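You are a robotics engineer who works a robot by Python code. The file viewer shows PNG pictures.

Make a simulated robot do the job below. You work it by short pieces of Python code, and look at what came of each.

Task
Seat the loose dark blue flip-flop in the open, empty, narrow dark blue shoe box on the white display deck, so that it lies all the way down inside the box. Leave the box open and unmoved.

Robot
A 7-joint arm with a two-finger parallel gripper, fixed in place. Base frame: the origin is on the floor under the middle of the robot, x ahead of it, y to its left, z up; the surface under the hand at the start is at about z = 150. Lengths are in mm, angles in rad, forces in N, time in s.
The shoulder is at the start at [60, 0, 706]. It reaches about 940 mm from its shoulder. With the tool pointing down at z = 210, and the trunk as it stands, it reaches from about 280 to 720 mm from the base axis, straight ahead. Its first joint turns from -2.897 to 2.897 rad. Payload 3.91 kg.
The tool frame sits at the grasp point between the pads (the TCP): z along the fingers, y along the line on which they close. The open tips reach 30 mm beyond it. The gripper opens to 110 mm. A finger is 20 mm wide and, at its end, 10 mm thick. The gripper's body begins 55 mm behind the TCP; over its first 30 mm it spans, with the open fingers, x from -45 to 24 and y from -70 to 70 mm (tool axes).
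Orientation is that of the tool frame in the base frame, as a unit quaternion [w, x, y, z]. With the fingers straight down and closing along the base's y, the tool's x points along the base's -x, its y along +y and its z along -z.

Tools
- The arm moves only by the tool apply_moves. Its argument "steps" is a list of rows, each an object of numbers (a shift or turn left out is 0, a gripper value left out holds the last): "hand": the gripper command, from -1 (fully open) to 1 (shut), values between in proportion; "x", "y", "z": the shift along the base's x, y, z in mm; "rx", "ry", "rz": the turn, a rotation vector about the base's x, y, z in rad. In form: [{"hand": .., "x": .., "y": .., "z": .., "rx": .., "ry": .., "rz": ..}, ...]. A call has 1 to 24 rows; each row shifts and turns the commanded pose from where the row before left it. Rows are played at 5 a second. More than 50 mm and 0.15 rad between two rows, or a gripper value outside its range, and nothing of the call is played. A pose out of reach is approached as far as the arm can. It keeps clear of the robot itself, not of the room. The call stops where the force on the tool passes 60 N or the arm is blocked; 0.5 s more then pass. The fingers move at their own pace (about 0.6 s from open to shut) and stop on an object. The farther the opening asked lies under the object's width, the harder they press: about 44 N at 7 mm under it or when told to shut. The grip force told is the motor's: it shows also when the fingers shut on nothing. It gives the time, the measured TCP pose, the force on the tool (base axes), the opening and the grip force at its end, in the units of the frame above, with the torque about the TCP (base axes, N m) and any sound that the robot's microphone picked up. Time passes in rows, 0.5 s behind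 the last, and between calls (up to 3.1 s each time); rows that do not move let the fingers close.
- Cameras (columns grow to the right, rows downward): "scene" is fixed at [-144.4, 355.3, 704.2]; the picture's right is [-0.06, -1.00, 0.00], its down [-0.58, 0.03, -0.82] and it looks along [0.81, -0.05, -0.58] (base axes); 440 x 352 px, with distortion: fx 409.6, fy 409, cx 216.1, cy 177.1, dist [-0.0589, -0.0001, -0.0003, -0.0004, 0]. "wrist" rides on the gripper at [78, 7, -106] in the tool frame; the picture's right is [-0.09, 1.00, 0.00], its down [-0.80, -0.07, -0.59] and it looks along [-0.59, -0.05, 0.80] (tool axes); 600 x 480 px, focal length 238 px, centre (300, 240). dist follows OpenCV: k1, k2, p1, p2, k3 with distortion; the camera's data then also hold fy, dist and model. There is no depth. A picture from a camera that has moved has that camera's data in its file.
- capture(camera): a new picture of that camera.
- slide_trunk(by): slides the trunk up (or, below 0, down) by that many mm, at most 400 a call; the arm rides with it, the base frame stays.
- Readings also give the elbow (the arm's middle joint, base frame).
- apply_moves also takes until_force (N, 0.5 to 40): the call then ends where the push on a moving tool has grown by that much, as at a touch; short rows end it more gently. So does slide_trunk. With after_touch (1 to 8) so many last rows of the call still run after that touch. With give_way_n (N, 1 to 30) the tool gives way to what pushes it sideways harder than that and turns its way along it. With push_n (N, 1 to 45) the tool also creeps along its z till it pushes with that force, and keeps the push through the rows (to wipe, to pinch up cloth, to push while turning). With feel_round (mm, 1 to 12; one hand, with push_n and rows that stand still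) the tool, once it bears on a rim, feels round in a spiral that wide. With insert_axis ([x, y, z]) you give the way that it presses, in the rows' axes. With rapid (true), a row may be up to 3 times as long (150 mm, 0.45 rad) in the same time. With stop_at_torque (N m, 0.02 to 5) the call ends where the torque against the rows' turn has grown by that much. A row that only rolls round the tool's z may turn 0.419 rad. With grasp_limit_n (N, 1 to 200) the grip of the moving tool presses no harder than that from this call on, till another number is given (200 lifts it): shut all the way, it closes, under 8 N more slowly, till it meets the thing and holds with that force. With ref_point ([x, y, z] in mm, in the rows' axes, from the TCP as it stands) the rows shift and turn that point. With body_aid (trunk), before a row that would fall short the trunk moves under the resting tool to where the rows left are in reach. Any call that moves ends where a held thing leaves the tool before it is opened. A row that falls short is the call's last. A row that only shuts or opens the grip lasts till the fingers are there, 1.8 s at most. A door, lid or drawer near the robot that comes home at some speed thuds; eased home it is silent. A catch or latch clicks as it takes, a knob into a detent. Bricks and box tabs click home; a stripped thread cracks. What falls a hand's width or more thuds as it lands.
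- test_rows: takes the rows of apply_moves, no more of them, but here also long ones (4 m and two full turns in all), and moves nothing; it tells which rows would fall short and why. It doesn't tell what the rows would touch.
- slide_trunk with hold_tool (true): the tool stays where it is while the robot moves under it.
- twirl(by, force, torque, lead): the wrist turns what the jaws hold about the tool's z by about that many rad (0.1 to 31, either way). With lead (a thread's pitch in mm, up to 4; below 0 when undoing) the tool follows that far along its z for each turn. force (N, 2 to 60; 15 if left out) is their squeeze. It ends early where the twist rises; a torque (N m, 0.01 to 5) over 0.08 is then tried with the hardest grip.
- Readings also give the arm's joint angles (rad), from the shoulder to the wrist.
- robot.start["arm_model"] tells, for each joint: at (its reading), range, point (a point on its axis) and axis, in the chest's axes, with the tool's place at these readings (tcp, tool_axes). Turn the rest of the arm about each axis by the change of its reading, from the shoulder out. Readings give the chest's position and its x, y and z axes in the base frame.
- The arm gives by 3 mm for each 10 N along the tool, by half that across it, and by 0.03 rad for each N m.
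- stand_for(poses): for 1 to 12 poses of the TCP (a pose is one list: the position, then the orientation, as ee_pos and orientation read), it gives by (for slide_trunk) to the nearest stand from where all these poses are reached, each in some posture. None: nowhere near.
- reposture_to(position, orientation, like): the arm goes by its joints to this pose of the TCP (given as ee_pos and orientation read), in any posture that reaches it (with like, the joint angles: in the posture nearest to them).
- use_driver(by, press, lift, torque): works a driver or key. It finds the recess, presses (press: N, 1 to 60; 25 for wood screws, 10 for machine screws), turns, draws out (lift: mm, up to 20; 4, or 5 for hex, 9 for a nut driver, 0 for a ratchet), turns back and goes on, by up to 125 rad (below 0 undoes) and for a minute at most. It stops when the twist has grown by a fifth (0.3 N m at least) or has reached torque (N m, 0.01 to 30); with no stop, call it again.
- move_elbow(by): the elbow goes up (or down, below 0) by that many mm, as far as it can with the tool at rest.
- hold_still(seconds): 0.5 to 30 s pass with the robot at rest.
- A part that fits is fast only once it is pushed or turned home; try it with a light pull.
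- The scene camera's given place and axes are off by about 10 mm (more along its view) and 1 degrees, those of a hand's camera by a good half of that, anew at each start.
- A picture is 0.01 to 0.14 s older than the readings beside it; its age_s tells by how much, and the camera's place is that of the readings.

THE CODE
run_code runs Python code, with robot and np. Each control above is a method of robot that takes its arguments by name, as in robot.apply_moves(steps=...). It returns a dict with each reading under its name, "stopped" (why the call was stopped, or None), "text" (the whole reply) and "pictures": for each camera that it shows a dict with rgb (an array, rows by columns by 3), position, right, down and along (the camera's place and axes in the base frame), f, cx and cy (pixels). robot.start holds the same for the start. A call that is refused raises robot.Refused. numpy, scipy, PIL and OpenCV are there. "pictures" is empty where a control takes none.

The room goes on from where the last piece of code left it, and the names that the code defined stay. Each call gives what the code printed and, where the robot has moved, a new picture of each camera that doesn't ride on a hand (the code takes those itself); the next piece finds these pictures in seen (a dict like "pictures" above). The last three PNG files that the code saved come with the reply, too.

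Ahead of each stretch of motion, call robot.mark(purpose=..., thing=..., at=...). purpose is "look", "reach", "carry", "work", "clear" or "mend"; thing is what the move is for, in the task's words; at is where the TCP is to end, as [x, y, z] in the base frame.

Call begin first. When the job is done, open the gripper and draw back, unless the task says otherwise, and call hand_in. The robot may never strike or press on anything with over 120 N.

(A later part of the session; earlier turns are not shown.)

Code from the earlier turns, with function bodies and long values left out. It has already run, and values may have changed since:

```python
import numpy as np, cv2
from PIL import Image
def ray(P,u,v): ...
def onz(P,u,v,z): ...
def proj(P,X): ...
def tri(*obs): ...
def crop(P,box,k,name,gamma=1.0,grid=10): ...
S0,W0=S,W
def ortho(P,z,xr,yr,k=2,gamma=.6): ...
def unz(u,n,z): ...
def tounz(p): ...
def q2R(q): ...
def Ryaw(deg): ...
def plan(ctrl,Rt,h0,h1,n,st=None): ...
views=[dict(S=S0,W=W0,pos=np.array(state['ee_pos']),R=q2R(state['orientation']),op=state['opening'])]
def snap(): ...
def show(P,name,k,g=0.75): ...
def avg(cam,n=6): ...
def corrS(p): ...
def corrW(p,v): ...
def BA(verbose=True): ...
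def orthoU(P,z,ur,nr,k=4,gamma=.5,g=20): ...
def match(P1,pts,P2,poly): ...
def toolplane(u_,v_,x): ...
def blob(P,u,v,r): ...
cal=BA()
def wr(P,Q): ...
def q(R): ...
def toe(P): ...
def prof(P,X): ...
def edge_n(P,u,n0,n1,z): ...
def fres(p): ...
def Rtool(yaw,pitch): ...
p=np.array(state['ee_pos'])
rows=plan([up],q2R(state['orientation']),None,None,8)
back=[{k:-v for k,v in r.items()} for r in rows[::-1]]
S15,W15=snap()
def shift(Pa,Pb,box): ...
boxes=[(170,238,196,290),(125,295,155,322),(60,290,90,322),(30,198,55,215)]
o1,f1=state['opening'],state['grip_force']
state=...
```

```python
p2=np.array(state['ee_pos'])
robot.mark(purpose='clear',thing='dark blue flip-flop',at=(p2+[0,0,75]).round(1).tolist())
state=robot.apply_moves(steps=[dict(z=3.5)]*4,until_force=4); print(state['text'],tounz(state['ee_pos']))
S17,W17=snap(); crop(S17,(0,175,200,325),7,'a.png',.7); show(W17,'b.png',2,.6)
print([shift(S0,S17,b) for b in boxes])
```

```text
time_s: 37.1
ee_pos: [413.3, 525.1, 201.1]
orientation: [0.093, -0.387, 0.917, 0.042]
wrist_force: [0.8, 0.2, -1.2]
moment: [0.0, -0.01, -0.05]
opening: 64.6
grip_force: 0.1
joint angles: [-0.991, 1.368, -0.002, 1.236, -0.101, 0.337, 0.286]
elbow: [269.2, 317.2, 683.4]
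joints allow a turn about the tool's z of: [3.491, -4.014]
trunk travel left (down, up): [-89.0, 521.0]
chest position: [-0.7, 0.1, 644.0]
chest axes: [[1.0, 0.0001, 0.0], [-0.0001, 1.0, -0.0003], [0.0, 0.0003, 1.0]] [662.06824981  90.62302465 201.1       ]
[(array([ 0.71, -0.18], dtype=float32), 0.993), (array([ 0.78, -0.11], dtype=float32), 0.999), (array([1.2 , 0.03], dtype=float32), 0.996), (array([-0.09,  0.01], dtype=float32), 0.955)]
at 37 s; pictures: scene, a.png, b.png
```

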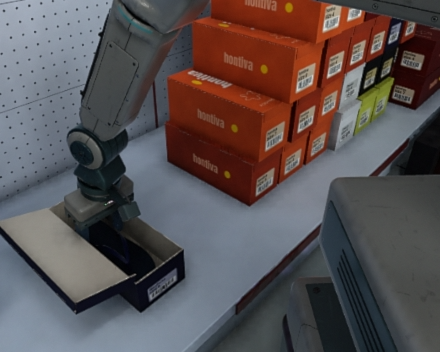

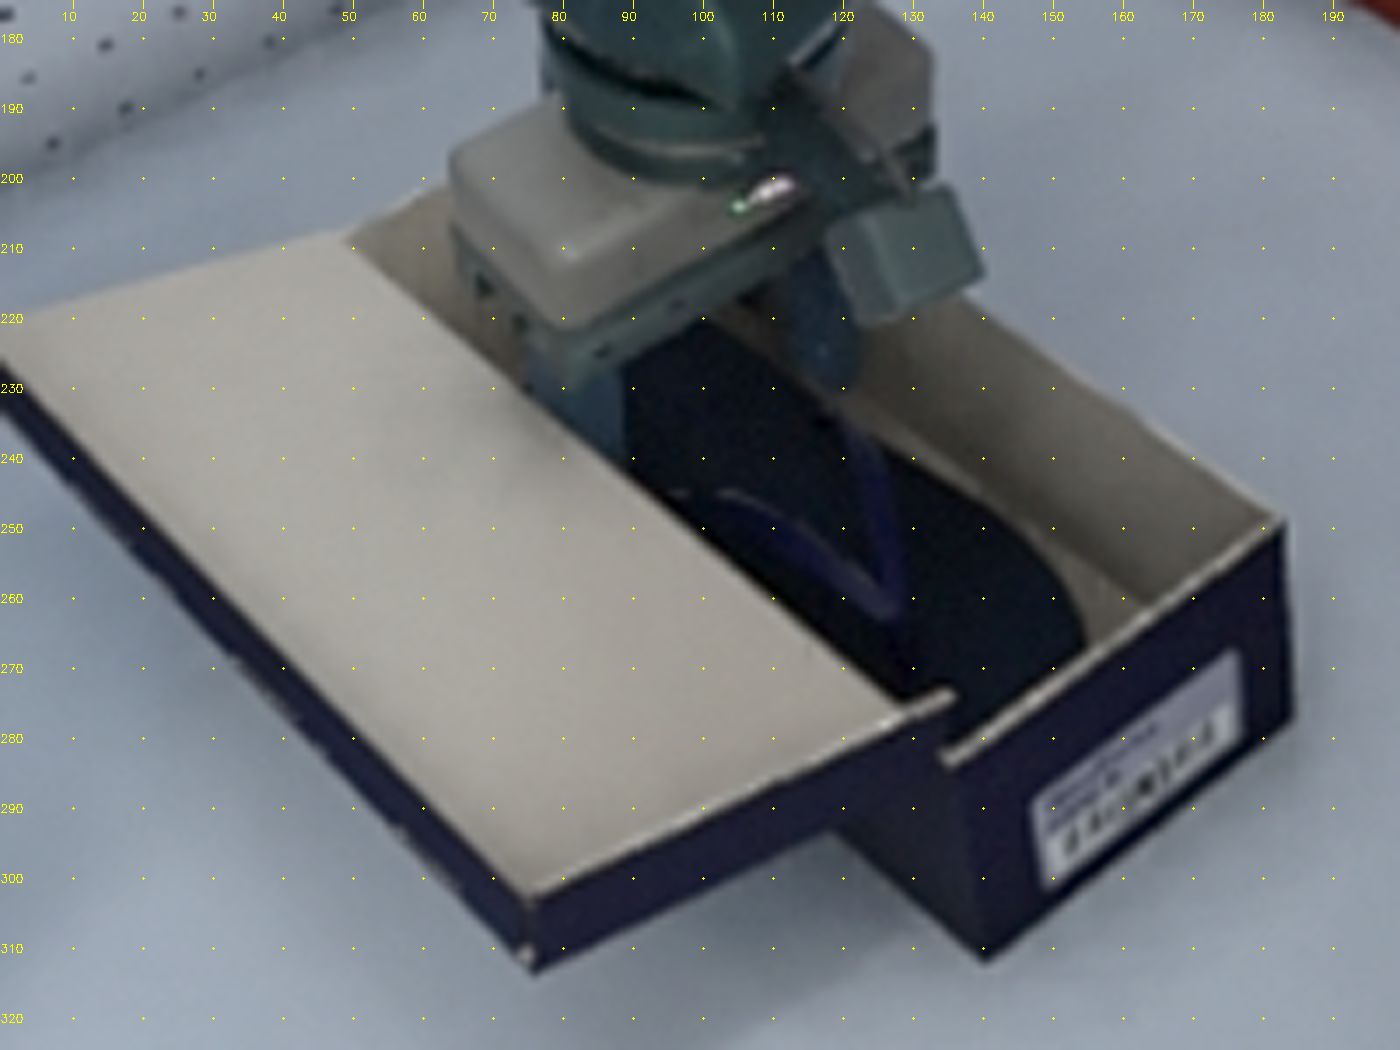

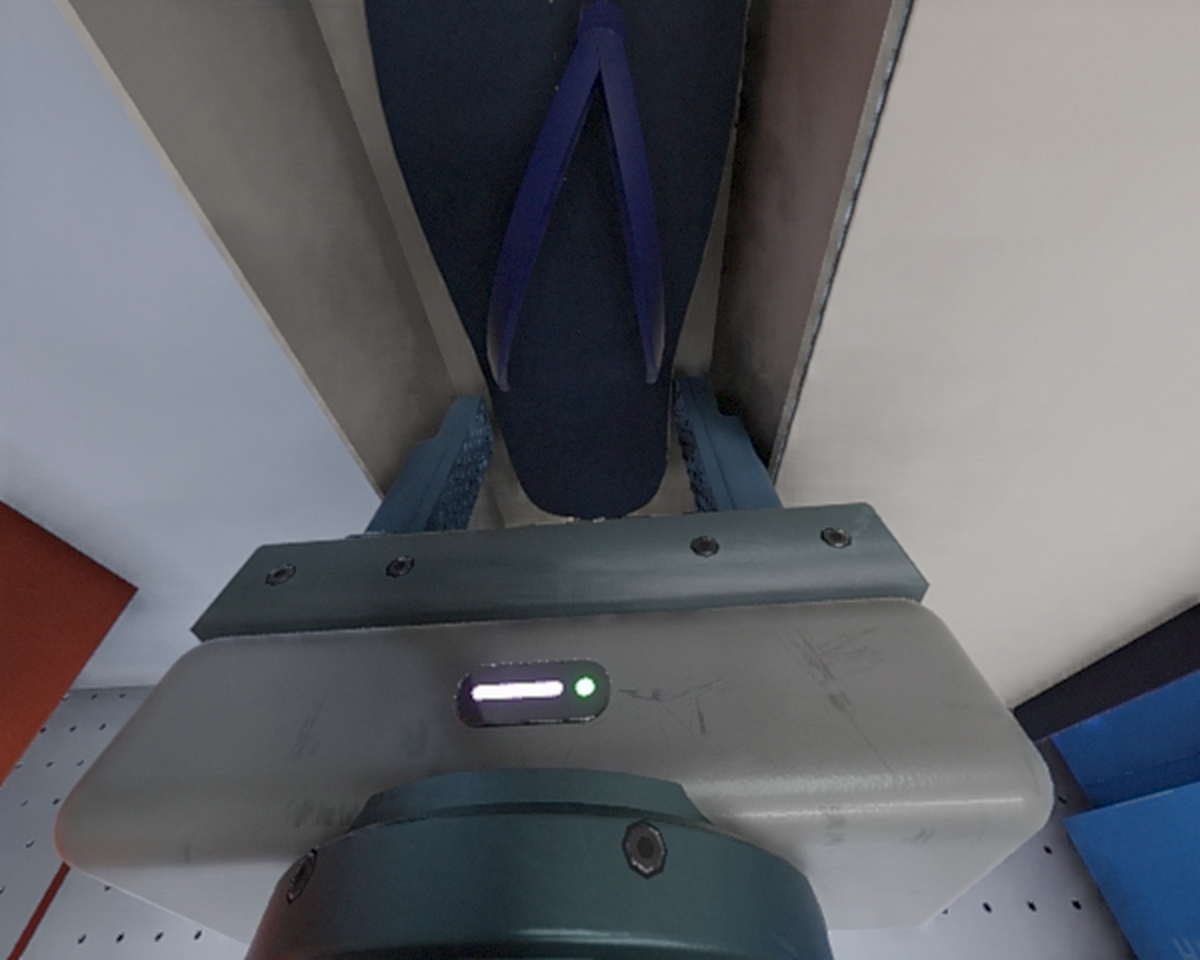

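```python
h=1-61.8/55
rows=[dict(z=4),dict(z=6,hand=h),dict(z=9),dict(z=12),dict(z=16),dict(z=20)]
for dz,du,hh in [(24,-4,h),(26,-12,-.4),(24,-20,-.7),(18,-24,-1),(12,-20,-1),(5,-10,-1)]:
    d=unz(du,0,dz); rows.append(dict(x=float(d[0]),y=float(d[1]),z=float(dz),hand=hh))
assert 'every row' in robot.test_rows(steps=rows)['text']
end=np.array(state['ee_pos'])+unz(-90,0,176)
robot.mark(purpose='clear',thing='dark blue flip-flop',at=end.round(1).tolist())
state=robot.apply_moves(steps=rows); print(state['text'],tounz(state['ee_pos']))
S18,W18=snap(); show(S18,'a.png',3); show(W18,'b.png',2,.6)
print([shift(S0,S18,b) for b in boxes+[(80,178,105,200)]])
print('orange',[shift(S0,S18,b) for b in [(240,165,280,212),(215,100,285,150),(235,50,290,90)]])
Wc18=corrW(cal,views[-1])
Image.fromarray(np.hstack([orthoU(Wc18,z,(490,780),(20,160),k=3.3,gamma=.55,g=20) for z in (152,163,220)])).save('c.png')
```

```text
time_s: 39.8
ee_pos: [346.6, 462.8, 375.1]
orientation: [0.095, -0.386, 0.917, 0.04]
wrist_force: [-0.6, -0.1, -0.1]
moment: [0.04, 0.01, -0.05]
opening: 110.1
grip_force: 0.0
joint angles: [-1.059, 0.841, -0.03, 1.82, -0.096, 0.281, 0.332]
elbow: [212.2, 269.7, 869.7]
joints allow a turn about the tool's z of: [3.665, -4.189]
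trunk travel left (down, up): [-89.0, 521.0]
chest position: [-0.6, 0.1, 644.0]
chest axes: [[1.0, 0.0, -0.0001], [0.0, 1.0, -0.0003], [0.0001, 0.0003, 1.0]] [570.81106865  92.1418684  375.1       ]
[(array([ 0.64, -0.1 ], dtype=float32), 0.997), (array([ 0.78, -0.08], dtype=float32), 0.999), (array([1.2 , 0.15], dtype=float32), 0.993), (array([0.48, 0.22], dtype=float32), 0.804), (array([8.45, 5.74], dtype=float32), 0.507)]
orange [(array([ 0.05, -0.01], dtype=float32), 0.999), (array([ 0.02, -0.11], dtype=float32), 0.991), (array([ 0.03, -0.02], dtype=float32), 0.968)]
at 40 s; pictures: scene, a.png, b.png, c.png
```

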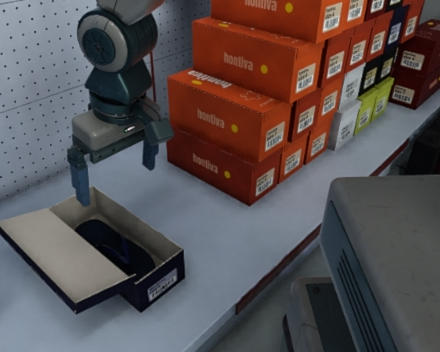

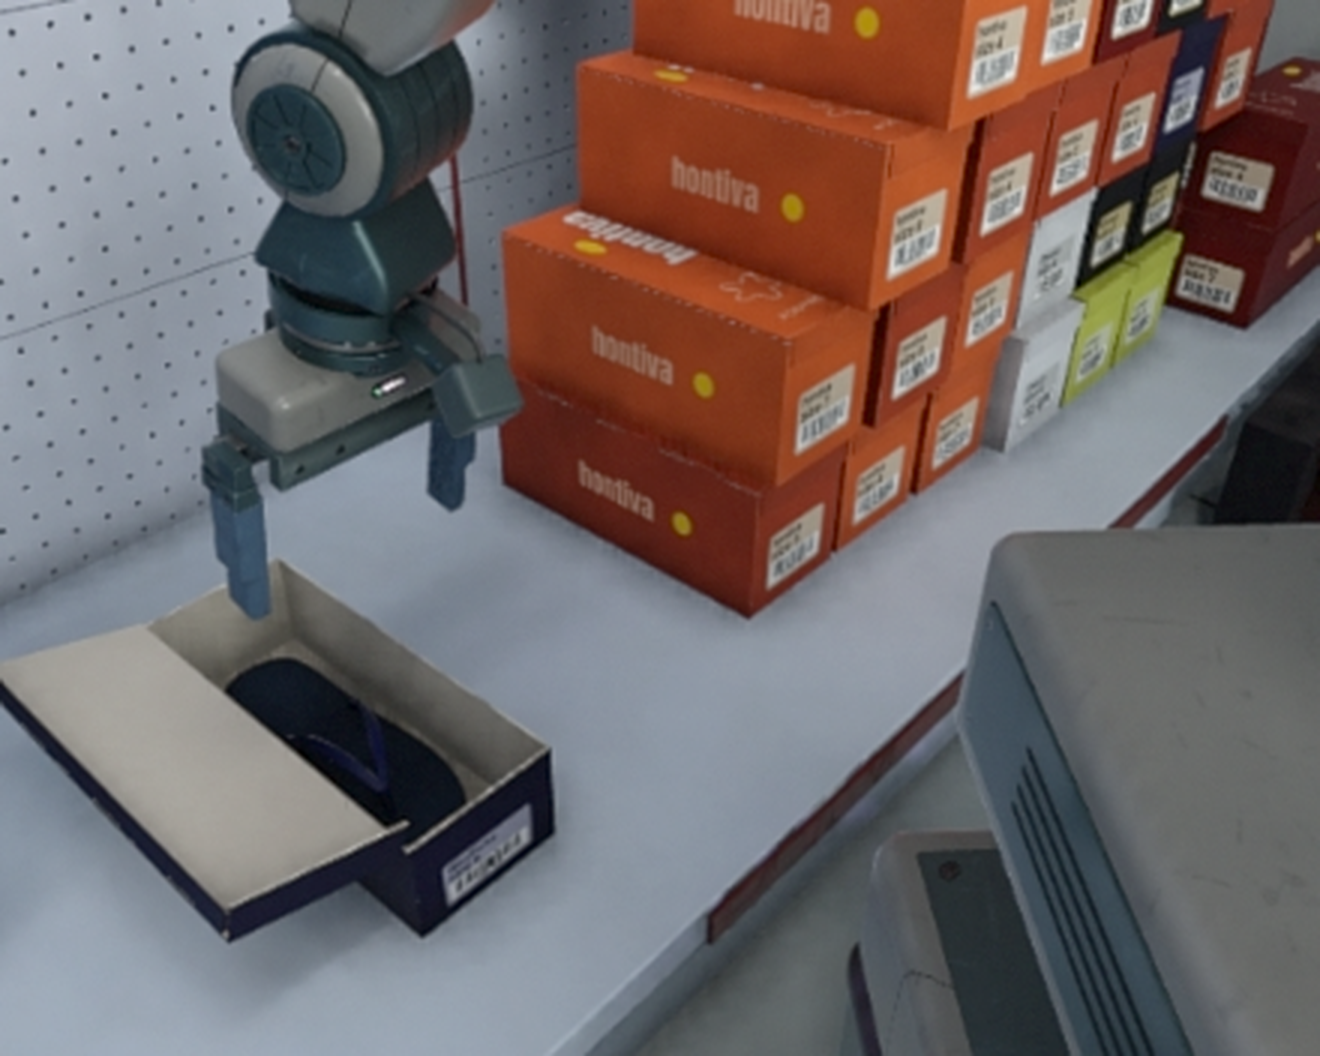

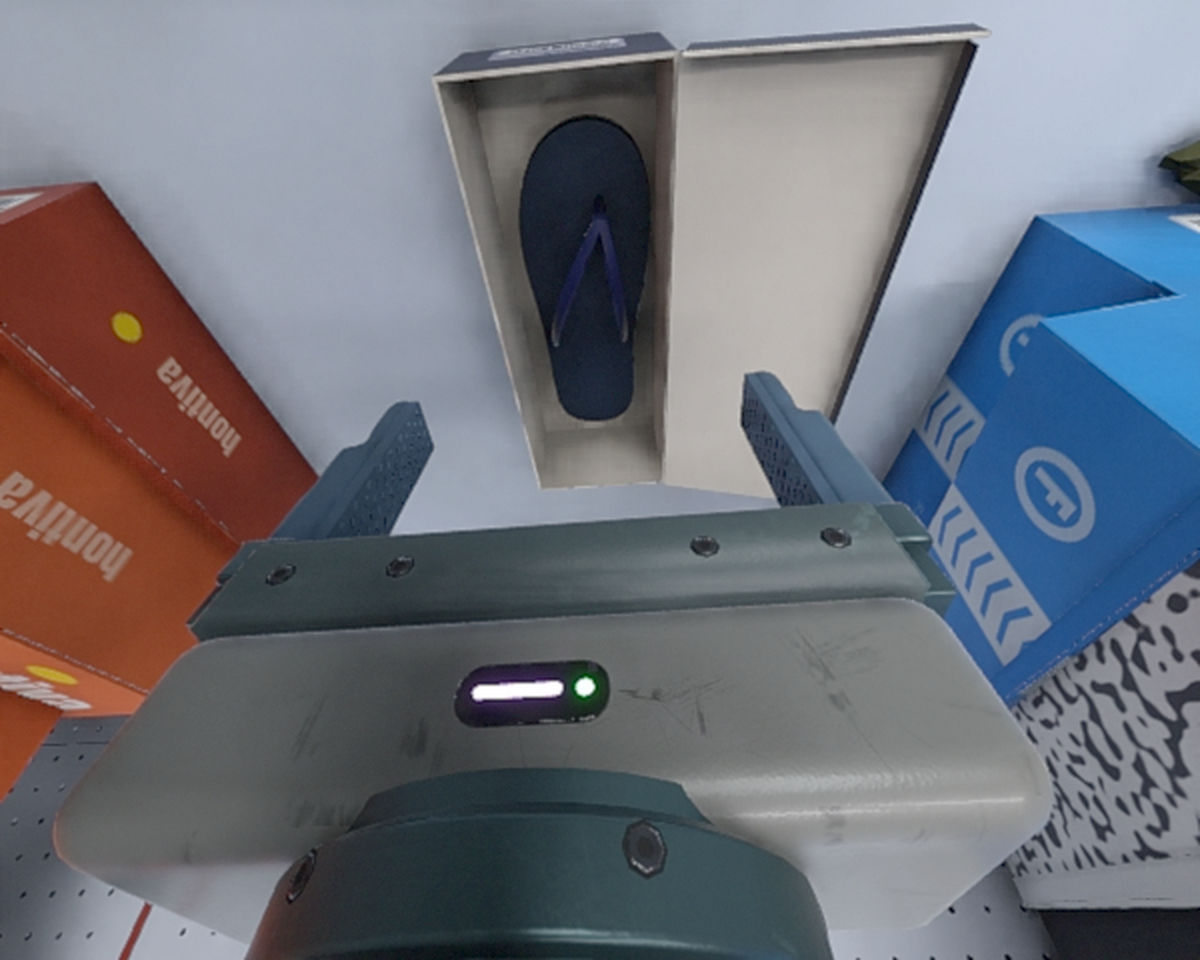

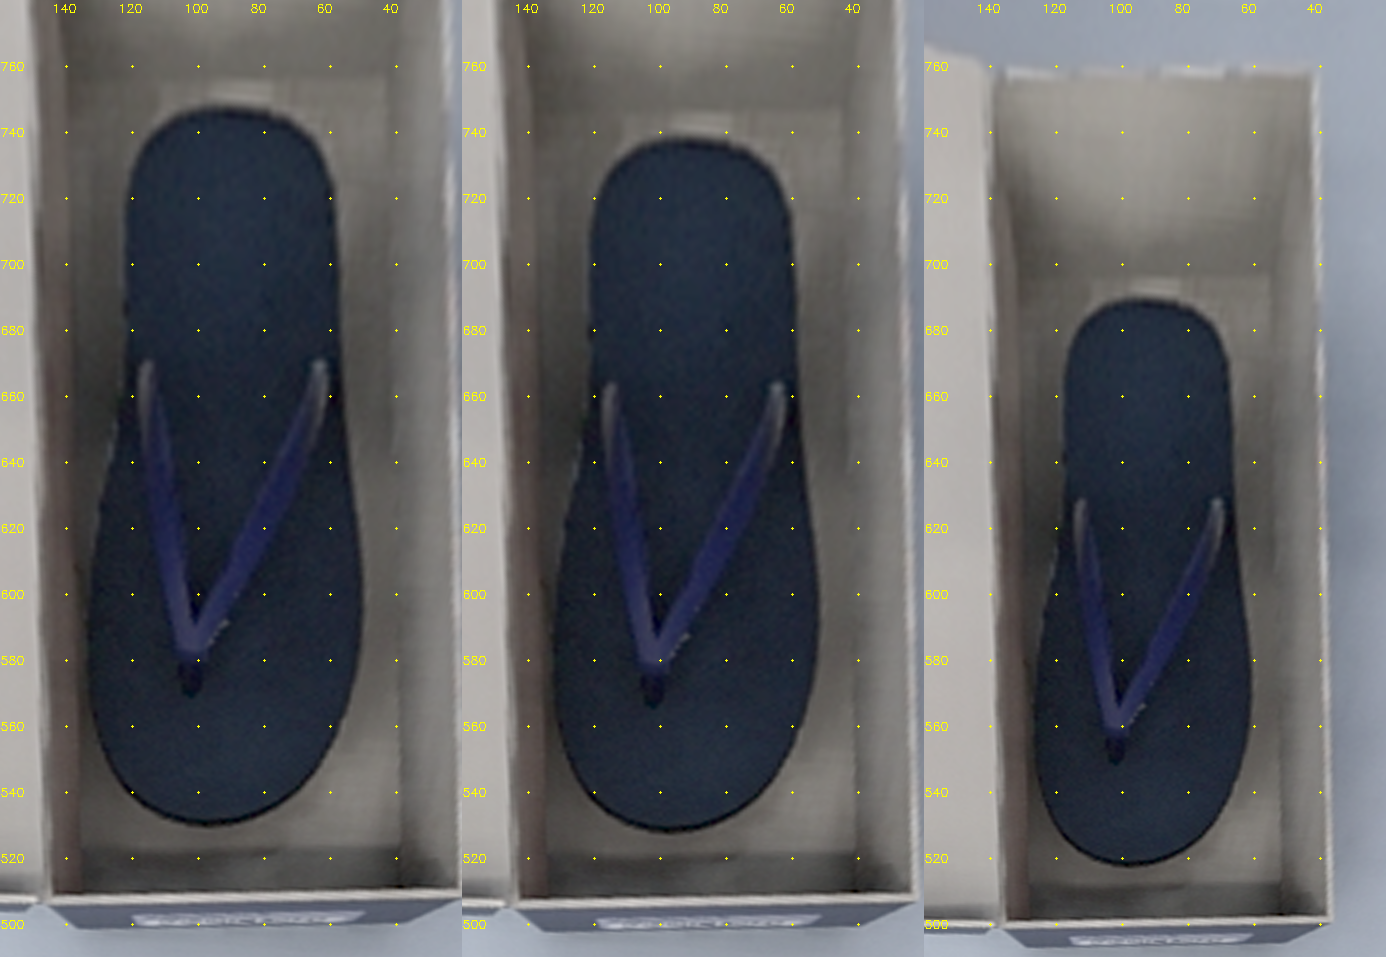

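Request:
hand_in()

```text
Handed in.
```

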